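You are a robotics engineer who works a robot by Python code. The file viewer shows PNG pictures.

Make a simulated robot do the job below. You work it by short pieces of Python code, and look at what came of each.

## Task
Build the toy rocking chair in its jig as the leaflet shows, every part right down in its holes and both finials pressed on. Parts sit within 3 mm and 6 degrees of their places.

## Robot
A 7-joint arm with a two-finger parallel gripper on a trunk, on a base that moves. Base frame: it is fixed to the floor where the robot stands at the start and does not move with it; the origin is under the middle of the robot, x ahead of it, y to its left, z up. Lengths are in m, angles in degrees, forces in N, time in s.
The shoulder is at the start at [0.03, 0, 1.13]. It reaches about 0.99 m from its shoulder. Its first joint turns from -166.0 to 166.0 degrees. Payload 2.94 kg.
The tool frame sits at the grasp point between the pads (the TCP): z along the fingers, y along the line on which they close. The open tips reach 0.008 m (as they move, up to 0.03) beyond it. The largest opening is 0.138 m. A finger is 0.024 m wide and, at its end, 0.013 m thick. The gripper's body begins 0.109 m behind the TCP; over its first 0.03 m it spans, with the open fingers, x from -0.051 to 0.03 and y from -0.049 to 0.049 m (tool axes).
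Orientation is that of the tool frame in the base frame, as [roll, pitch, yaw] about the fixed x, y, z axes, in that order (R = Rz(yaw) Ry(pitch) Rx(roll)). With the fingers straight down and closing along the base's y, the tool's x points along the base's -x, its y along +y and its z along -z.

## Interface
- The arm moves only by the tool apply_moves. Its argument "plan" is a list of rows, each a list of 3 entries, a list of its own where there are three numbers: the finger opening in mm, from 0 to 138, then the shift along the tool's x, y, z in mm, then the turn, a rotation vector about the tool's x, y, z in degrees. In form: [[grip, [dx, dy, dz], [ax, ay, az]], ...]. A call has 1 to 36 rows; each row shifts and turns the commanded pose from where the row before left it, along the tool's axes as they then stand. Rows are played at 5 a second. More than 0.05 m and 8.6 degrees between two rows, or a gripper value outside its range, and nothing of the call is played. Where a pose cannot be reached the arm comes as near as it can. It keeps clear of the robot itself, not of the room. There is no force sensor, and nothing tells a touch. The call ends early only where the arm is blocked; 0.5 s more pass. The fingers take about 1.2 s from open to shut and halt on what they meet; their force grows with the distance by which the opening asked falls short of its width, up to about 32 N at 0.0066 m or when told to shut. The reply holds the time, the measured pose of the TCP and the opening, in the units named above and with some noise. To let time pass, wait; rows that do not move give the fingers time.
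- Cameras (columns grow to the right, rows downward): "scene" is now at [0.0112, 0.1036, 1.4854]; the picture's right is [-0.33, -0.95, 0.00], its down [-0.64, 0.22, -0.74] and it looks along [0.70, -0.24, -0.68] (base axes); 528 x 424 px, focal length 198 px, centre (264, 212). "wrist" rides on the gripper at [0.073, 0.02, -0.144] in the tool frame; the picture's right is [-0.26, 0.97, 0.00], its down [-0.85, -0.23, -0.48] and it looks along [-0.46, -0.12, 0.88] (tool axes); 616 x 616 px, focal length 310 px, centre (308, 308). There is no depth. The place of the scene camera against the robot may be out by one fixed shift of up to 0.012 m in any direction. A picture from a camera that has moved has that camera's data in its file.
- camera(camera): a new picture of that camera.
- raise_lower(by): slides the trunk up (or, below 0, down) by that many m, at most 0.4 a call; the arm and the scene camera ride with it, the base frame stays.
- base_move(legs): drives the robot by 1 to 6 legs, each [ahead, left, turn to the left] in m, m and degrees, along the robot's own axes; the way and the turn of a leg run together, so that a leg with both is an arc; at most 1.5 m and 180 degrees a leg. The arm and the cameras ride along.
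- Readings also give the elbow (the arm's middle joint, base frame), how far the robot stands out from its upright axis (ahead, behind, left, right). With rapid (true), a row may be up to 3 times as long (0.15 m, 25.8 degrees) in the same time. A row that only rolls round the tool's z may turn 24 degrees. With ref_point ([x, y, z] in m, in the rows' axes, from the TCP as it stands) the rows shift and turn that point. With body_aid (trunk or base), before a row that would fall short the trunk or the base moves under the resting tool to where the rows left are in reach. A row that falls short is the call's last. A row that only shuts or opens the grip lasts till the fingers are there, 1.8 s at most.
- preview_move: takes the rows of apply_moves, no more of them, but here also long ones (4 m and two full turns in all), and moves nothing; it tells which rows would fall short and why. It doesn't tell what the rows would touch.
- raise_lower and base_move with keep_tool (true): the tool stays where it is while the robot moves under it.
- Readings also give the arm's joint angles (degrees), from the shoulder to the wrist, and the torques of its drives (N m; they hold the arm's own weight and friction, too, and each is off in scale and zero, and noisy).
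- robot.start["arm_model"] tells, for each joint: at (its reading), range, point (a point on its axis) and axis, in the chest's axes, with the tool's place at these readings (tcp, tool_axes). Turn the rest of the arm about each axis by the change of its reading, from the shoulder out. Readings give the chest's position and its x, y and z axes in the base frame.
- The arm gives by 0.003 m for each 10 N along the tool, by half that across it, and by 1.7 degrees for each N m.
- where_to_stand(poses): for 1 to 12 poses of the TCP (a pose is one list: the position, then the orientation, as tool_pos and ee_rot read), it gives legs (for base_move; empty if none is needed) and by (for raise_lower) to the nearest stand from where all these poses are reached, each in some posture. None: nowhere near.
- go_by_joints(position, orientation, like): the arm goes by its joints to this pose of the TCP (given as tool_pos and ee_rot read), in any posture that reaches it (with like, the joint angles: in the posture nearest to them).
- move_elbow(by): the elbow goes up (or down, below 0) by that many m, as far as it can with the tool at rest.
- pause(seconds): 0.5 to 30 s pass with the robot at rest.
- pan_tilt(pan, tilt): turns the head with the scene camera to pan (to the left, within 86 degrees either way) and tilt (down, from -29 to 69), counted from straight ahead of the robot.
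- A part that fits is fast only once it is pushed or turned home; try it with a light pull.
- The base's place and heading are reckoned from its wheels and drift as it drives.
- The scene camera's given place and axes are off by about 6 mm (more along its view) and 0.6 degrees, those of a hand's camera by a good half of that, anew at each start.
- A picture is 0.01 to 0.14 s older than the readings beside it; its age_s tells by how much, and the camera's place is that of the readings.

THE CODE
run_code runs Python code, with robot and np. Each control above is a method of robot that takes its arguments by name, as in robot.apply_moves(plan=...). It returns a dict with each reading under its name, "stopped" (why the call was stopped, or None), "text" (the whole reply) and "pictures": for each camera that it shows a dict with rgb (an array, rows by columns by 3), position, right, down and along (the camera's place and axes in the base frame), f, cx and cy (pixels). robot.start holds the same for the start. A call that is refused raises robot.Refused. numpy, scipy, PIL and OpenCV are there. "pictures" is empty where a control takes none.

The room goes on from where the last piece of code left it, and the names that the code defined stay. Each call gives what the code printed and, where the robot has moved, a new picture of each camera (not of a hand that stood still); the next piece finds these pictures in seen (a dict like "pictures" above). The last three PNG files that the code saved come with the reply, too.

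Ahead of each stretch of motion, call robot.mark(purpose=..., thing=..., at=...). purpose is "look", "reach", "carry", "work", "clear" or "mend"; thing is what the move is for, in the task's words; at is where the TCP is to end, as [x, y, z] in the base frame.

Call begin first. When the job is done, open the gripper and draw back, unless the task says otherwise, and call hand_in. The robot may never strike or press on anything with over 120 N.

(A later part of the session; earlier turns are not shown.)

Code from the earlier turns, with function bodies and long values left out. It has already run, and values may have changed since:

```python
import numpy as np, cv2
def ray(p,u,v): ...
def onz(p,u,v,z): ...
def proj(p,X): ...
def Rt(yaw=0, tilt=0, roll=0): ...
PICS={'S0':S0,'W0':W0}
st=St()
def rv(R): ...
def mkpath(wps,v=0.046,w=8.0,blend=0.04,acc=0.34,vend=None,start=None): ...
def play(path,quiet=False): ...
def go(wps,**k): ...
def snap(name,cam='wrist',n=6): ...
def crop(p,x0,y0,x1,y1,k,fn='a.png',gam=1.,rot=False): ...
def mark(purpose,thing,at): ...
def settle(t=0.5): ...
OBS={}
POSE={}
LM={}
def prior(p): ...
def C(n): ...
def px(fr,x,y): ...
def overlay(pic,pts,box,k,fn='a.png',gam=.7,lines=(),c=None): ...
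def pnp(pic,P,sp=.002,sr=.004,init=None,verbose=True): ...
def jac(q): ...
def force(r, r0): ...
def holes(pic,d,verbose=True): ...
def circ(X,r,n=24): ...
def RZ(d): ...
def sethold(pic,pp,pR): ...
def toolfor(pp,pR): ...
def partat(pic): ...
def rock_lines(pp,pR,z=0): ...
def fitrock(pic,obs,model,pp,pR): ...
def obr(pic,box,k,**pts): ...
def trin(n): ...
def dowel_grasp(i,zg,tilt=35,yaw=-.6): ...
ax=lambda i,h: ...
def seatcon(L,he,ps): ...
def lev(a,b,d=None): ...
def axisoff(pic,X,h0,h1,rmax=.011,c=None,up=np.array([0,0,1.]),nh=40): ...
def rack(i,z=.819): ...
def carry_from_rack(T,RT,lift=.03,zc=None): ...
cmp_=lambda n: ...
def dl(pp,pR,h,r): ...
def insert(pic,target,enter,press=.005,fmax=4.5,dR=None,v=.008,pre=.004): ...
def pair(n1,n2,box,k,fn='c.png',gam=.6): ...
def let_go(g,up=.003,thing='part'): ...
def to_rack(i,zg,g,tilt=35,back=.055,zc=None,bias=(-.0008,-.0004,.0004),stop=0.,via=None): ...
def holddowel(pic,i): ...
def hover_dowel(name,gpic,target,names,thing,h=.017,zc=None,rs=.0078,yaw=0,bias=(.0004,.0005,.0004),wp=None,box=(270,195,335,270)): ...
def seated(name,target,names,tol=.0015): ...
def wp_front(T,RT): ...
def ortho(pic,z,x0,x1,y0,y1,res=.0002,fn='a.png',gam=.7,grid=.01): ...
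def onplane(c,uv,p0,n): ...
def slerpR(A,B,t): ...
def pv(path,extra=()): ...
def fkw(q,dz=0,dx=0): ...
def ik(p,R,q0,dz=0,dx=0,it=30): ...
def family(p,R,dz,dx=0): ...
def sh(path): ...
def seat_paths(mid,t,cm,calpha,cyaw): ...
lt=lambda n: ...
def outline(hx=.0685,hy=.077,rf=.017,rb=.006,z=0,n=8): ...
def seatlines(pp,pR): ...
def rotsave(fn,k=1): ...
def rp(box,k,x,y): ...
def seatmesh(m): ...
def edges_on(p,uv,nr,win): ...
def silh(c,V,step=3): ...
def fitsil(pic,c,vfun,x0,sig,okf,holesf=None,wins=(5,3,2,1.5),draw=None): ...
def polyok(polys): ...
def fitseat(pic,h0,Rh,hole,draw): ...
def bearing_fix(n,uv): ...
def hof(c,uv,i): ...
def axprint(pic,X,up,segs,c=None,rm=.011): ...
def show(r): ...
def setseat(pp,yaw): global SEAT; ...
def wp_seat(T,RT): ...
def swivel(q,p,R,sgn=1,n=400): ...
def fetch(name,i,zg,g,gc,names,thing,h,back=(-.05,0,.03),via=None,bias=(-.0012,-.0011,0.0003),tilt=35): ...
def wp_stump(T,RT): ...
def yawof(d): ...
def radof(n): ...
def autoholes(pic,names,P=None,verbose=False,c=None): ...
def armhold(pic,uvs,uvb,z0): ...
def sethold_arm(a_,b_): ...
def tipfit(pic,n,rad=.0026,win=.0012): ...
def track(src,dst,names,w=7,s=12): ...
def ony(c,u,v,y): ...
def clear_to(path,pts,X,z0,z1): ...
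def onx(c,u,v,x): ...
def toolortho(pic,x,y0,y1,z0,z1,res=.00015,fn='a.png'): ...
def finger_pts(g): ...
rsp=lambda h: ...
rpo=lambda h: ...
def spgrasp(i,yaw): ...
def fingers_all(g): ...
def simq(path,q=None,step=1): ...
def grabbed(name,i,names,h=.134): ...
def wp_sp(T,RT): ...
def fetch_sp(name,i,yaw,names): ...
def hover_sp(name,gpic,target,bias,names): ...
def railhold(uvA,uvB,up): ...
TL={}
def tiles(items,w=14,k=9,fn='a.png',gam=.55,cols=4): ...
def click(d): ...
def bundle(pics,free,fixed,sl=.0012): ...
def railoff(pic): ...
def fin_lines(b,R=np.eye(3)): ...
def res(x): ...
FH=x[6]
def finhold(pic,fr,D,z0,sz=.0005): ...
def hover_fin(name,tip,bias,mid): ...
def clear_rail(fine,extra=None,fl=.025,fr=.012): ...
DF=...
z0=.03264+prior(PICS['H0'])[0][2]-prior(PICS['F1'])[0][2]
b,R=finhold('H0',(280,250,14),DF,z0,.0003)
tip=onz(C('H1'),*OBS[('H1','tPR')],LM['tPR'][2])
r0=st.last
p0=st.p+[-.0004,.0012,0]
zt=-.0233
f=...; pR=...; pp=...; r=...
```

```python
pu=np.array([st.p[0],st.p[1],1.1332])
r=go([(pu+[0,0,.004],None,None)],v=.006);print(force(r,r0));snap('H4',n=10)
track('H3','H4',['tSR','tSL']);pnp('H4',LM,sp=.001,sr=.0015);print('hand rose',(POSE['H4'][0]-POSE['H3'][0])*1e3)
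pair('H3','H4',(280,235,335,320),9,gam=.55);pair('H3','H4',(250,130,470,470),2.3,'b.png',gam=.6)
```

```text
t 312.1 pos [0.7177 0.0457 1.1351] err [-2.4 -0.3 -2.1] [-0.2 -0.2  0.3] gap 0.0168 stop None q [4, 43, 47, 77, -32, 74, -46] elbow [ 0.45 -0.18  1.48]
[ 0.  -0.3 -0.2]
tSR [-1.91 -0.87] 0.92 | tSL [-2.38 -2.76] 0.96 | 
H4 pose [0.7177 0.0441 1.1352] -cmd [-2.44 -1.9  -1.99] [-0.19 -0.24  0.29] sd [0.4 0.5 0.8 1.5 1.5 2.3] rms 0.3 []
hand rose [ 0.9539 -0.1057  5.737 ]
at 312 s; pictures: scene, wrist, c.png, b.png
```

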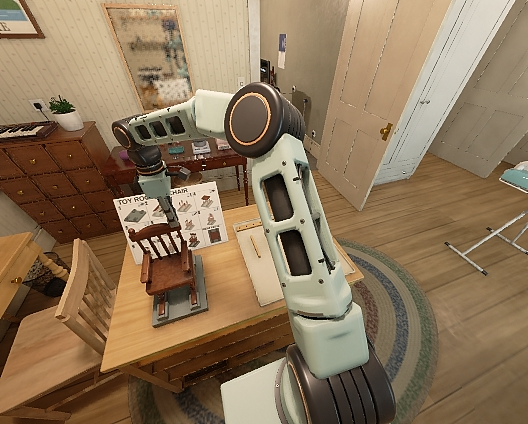

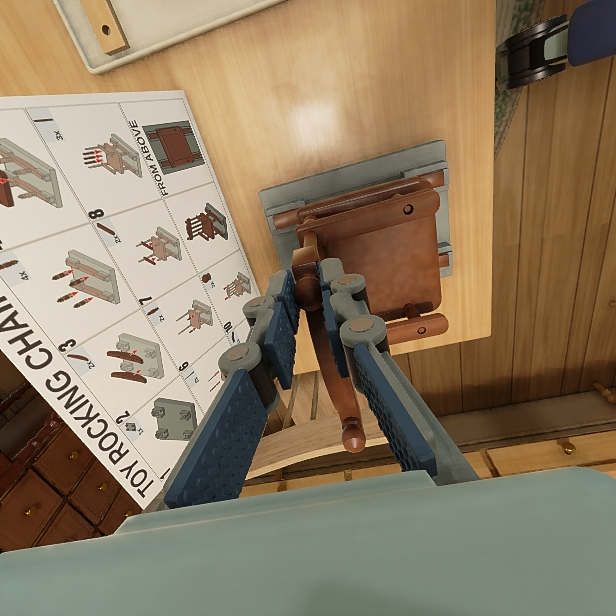

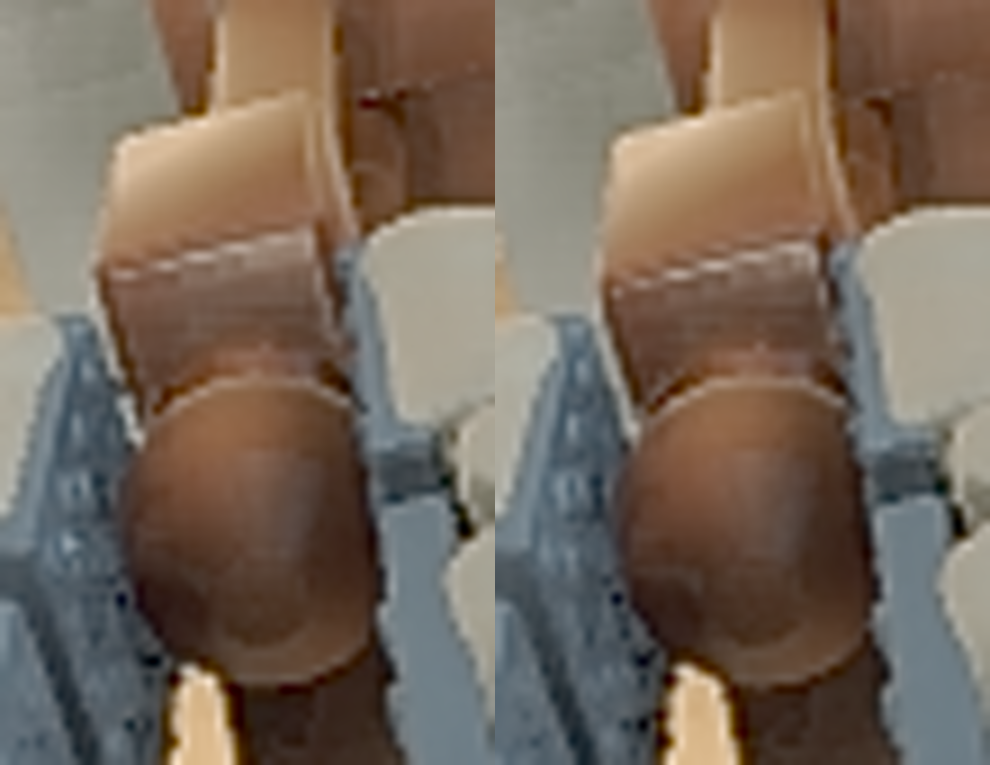

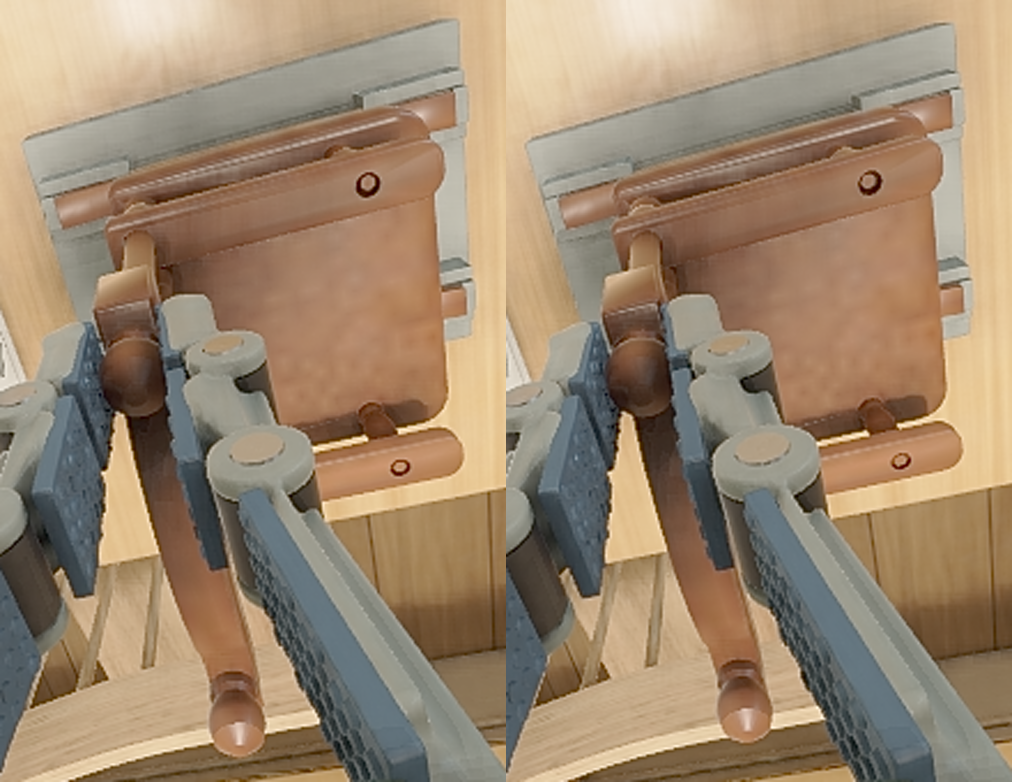

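```python
r=go([(pu+[0,0,-.005],None,None)],v=.005);print(force(r,r0));snap('H5',n=10)
track('H3','H5',['tSR','tSL']);pnp('H5',LM,sp=.001,sr=.0015);print('hand vs pressed',(POSE['H5'][0]-POSE['H3'][0])*1e3)
pair('H3','H5',(250,130,470,470),2.3,'b.png',gam=.6)
```

```text
t 313.0 pos [0.7168 0.0458 1.1299] err [-3.3 -0.2  1.7] [-0.2 -0.3  0.3] gap 0.0168 stop None q [4, 43, 47, 77, -32, 73, -46] elbow [ 0.46 -0.18  1.47]
[-0.  -0.6  7.5]
tSR [-0.61  0.26] 0.96 | tSL [-0.72 -0.12] 0.97 | 
H5 pose [0.7173 0.0444 1.1299] -cmd [-2.86 -1.66  1.73] [-0.22 -0.31  0.29] sd [0.4 0.4 0.7 1.5 1.5 1.7] rms 0.15 []
hand vs pressed [0.5332 0.141  0.4632]
at 313 s; pictures: scene, wrist, b.png
```

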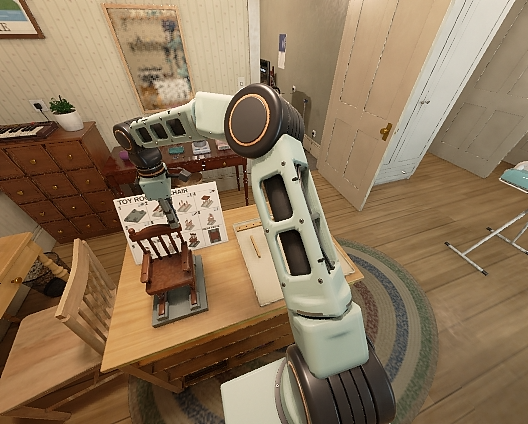

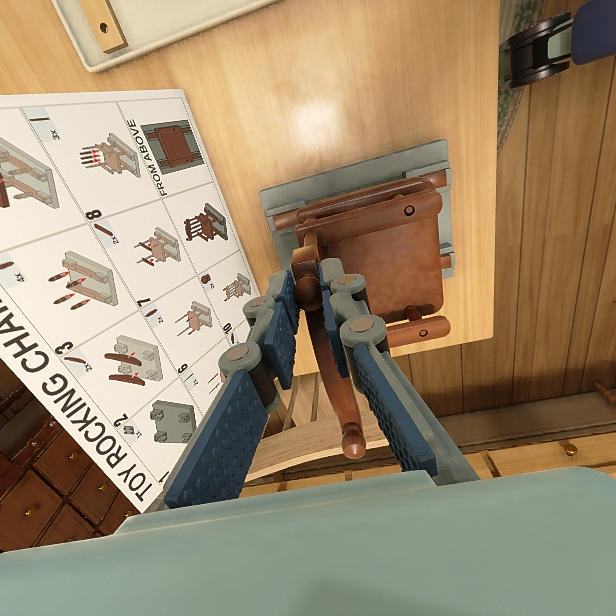

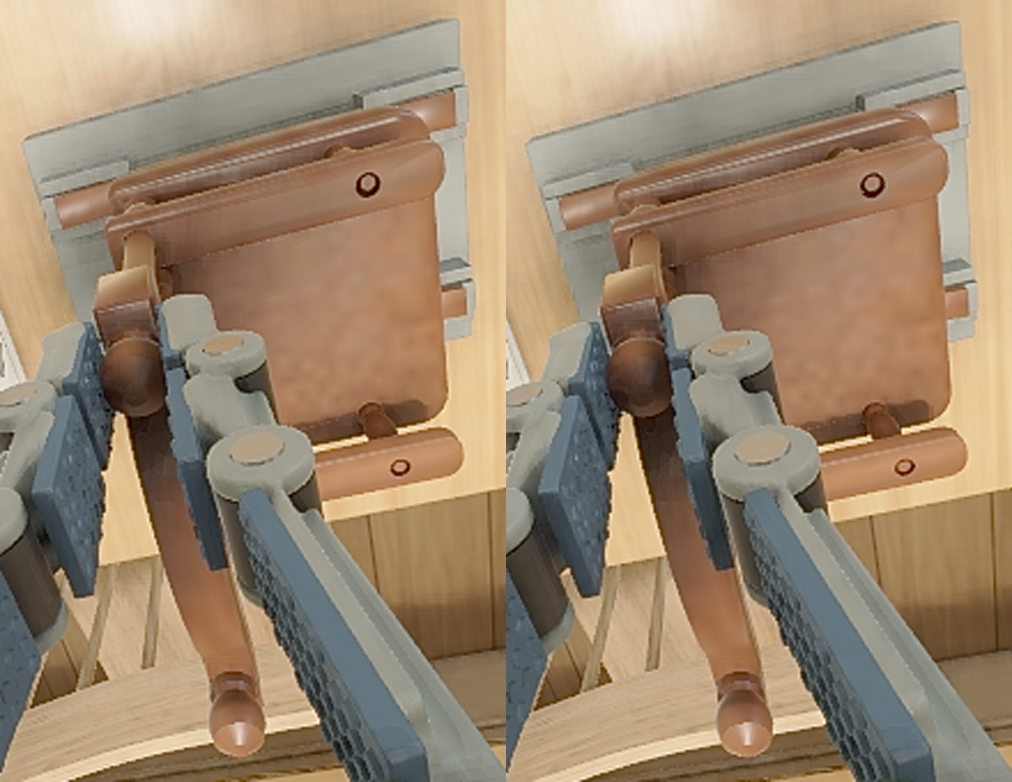

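```python
p=st.p+[0,0,.004];R_=st.R;Rf=Rt(58,27);Tf=np.array([.605,-.065,1.125])
wps=[(p+[0,0,.052],None,36,.022),((.65,-.025,1.165),slerpR(R_,Rf,.55),70),(Tf,Rf,130)];bl=[.012,.04]
path=mkpath(wps,blend=bl,start=(p,R_,36));t=pv([(p,R_,36)]+path);print(t);simq(path,step=3)
fine=mkpath(wps,v=.005,w=1,blend=bl,start=(p,R_,36));cl=clear_rail(fine,fr=.025);print(cl,clear_rail(fine[12:],fr=.025))
if 'every' in t[1] and cl>5:
    let_go(36,.004,'finial');mark('clear','rocking chair',Tf);play(path);settle(1.);snap('Z0',n=10);snap('ZS','scene',n=10)
    crop(PICS['Z0'],150,130,490,490,2.8,'a.png',.65);crop(PICS['ZS'],110,195,240,340,7,'b.png',.7)
```

```text
(10, 'every row is in reach')
[[4, 43, 47, 74, -31, 76, -47], [17, 32, 52, 89, -22, 66, -45], [50, 17, 65, 119, 2, 38, -54], [63, 16, 72, 128, 11, 30, -60]]
6.3 26.5
t 316.6 pos [ 0.6012 -0.0654  1.1217] err [-3.8 -0.4 -3.3] [-0.08  0.05 -0.1 ] gap 0.1299 stop None q [63, 16, 73, 129, 12, 30, -61] elbow [ 0.27 -0.26  1.57]
at 318 s; pictures: scene, wrist, a.png, b.png
```

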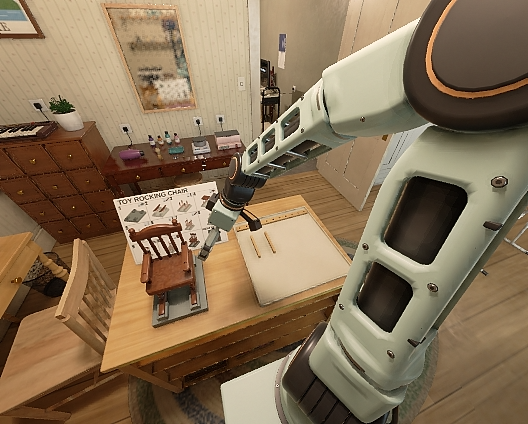

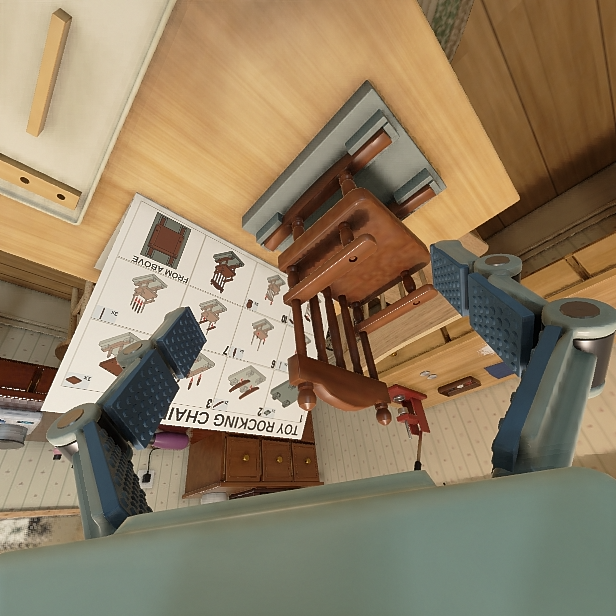

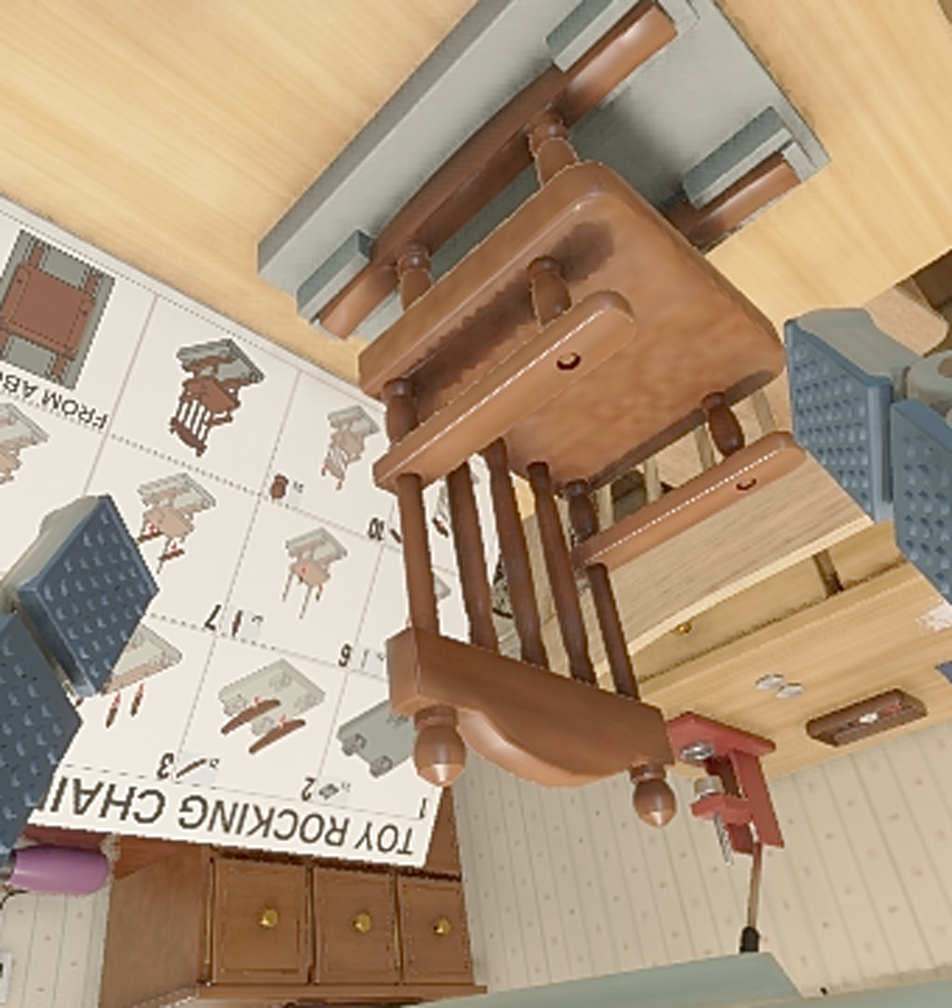

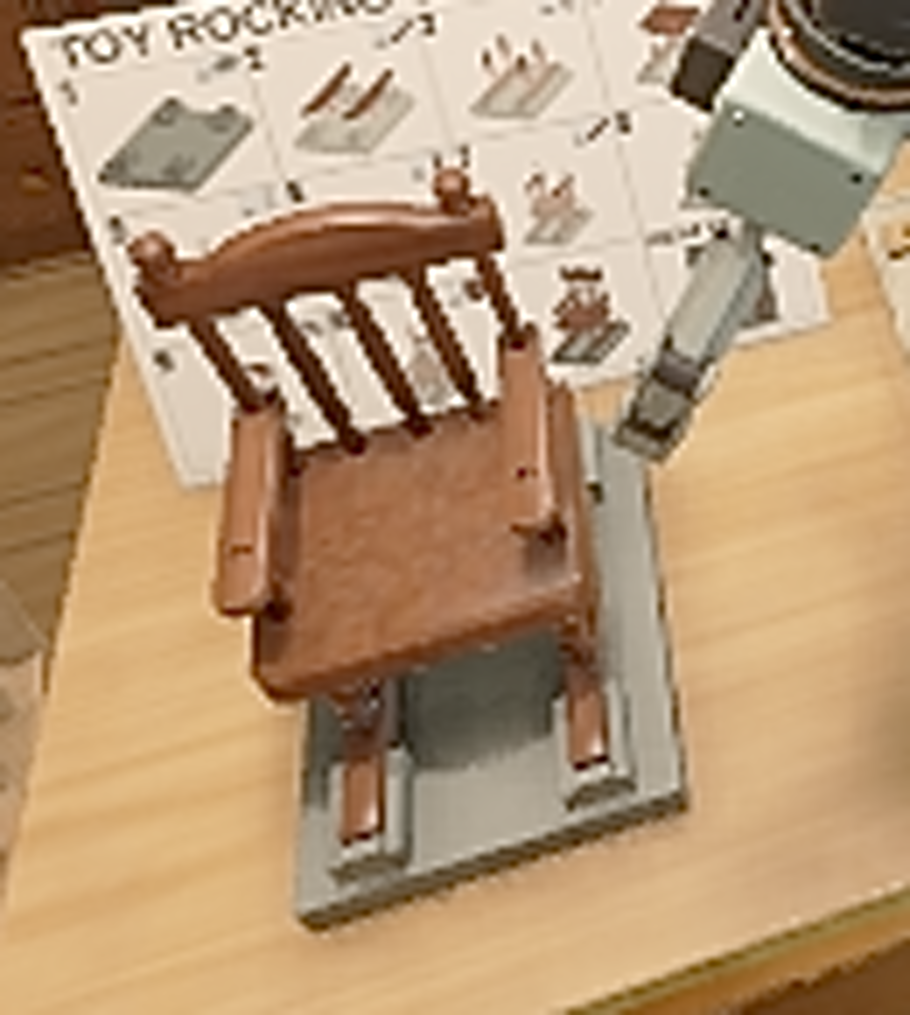

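```python
LM['fR']=LM['sB5']+[0,0,.153+FH];LM['fL']=LM['sB1']+[0,0,.153+FH]
tiles([('Z0',n,None) for n in('tSR','tSL','fR','fL','sB5','sB1','sFR','sFL','jFR','jBR','jFL','hBR')],w=14,k=9,cols=4,gam=.55)
c=C('Z0');print({n:np.round(proj(c,LM[n]),1).tolist() for n in('tSR','tSL','fR','fL','jFR','jBR','jFL')})
```

```text
{'tSR': [352.1, 257.2], 'tSL': [416.4, 301.6], 'fR': [307.5, 409.5], 'fL': [385.3, 424.6], 'jFR': [372.0, 87.6], 'jBR': [242.7, 229.3], 'jFL': [446.8, 187.8]}
at 318 s; pictures: a.png
```

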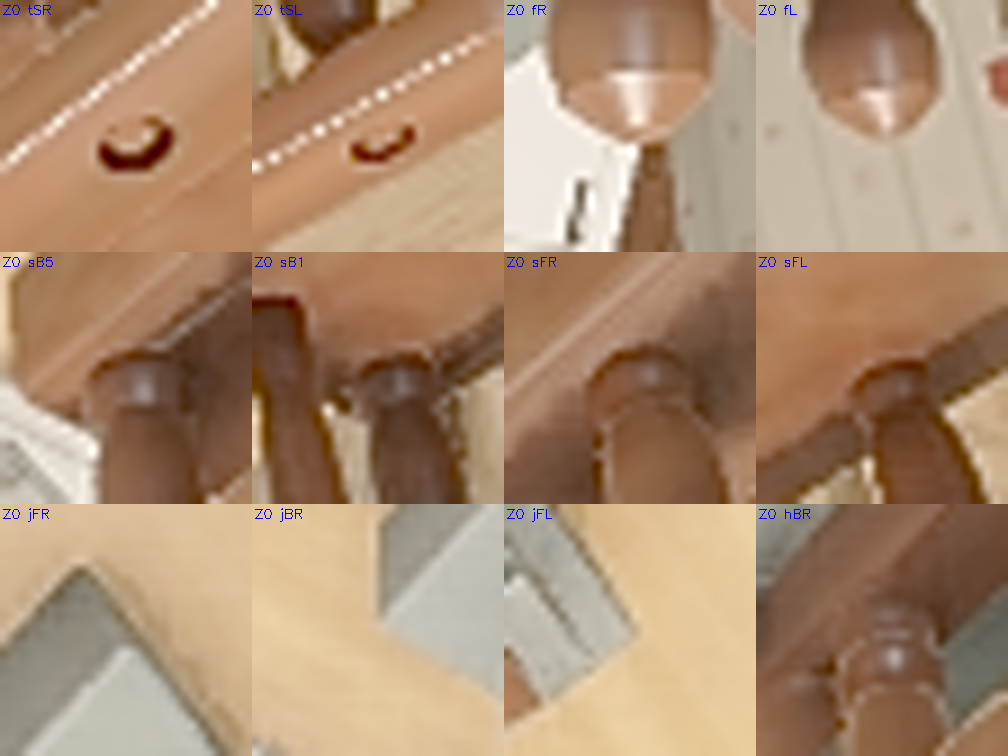

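```python
click({('Z0','tSR'):(134,138),('Z0','tSL'):(381,138),('Z0','jFL'):(638,634),('Z0','jFR'):(128,648)})
pnp('Z0',LM,sp=.0015,sr=.002);c=C('Z0')
for n,xy in(('fR',(637,133)),('fL',(882,132))):
    o,d=ray(c,*px(TL[('Z0',n)],*xy));w=o+d*((LM[n]-o)@d);print(n,np.round((w-LM[n])*1e3,2))
lines=[]
for n in('sB1','sB5'):
    b=LM[n]+[0,0,.153];lines+=[circ(b,.0075),circ(b+[0,0,.0206],.0078),circ(LM[n],.0075),circ(LM[n]+[0,0,.0498],.0058)]
for n in('sB2','sB3','sB4'): lines.append(circ(LM[n],.0056))
for x in(-.0075,):
    lines.append([LM['sB5']+[x,-.013,.1247],LM['sB1']+[x,.013,.1247],LM['sB1']+[x,.013,.153]]);lines.append([LM['sB5']+[x,-.013,.1247],LM['sB5']+[x,-.013,.153]])
overlay('Z0',[],(270,250,410,435),5.4,'a.png',.55,lines=lines)
```

```text
Z0 pose [ 0.601  -0.0663  1.1219] -cmd [-3.98 -1.32 -3.12] [-0.04  0.09 -0.21] sd [0.5 0.7 0.6 1.8 1.6 1.6] rms 0.4 [('jFL', [-0.0, 1.1])]
fR [ 0.25 -0.44 -0.45]
fL [ 0.62 -0.51 -0.5 ]
at 318 s; pictures: a.png
```

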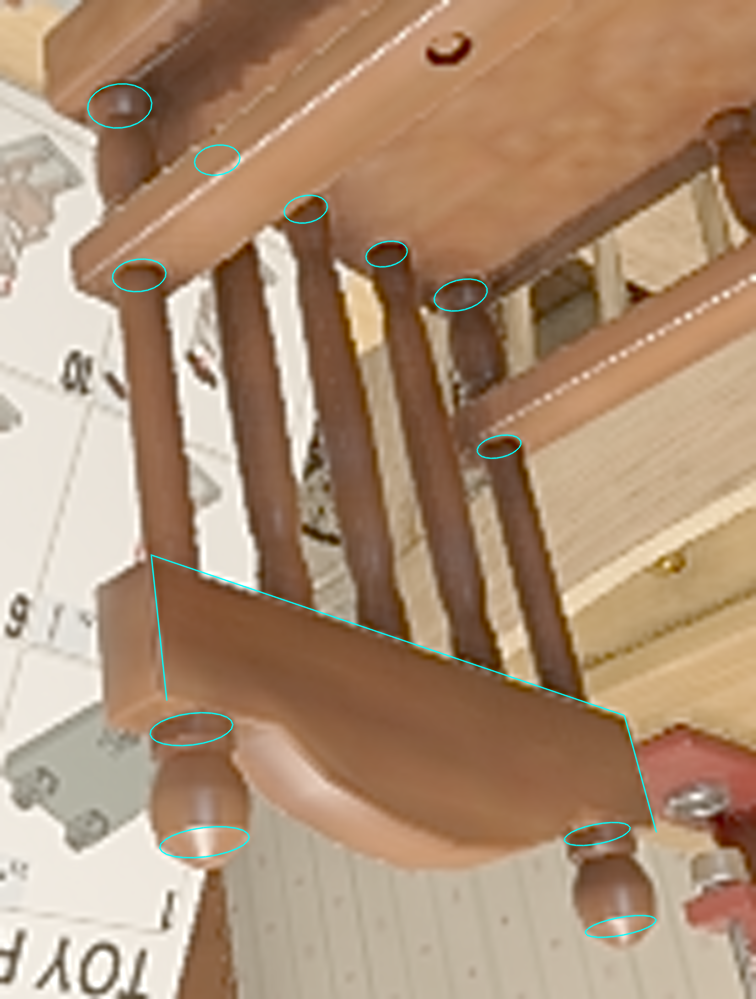

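Request:
hand_in()

```text
Handed in.
```

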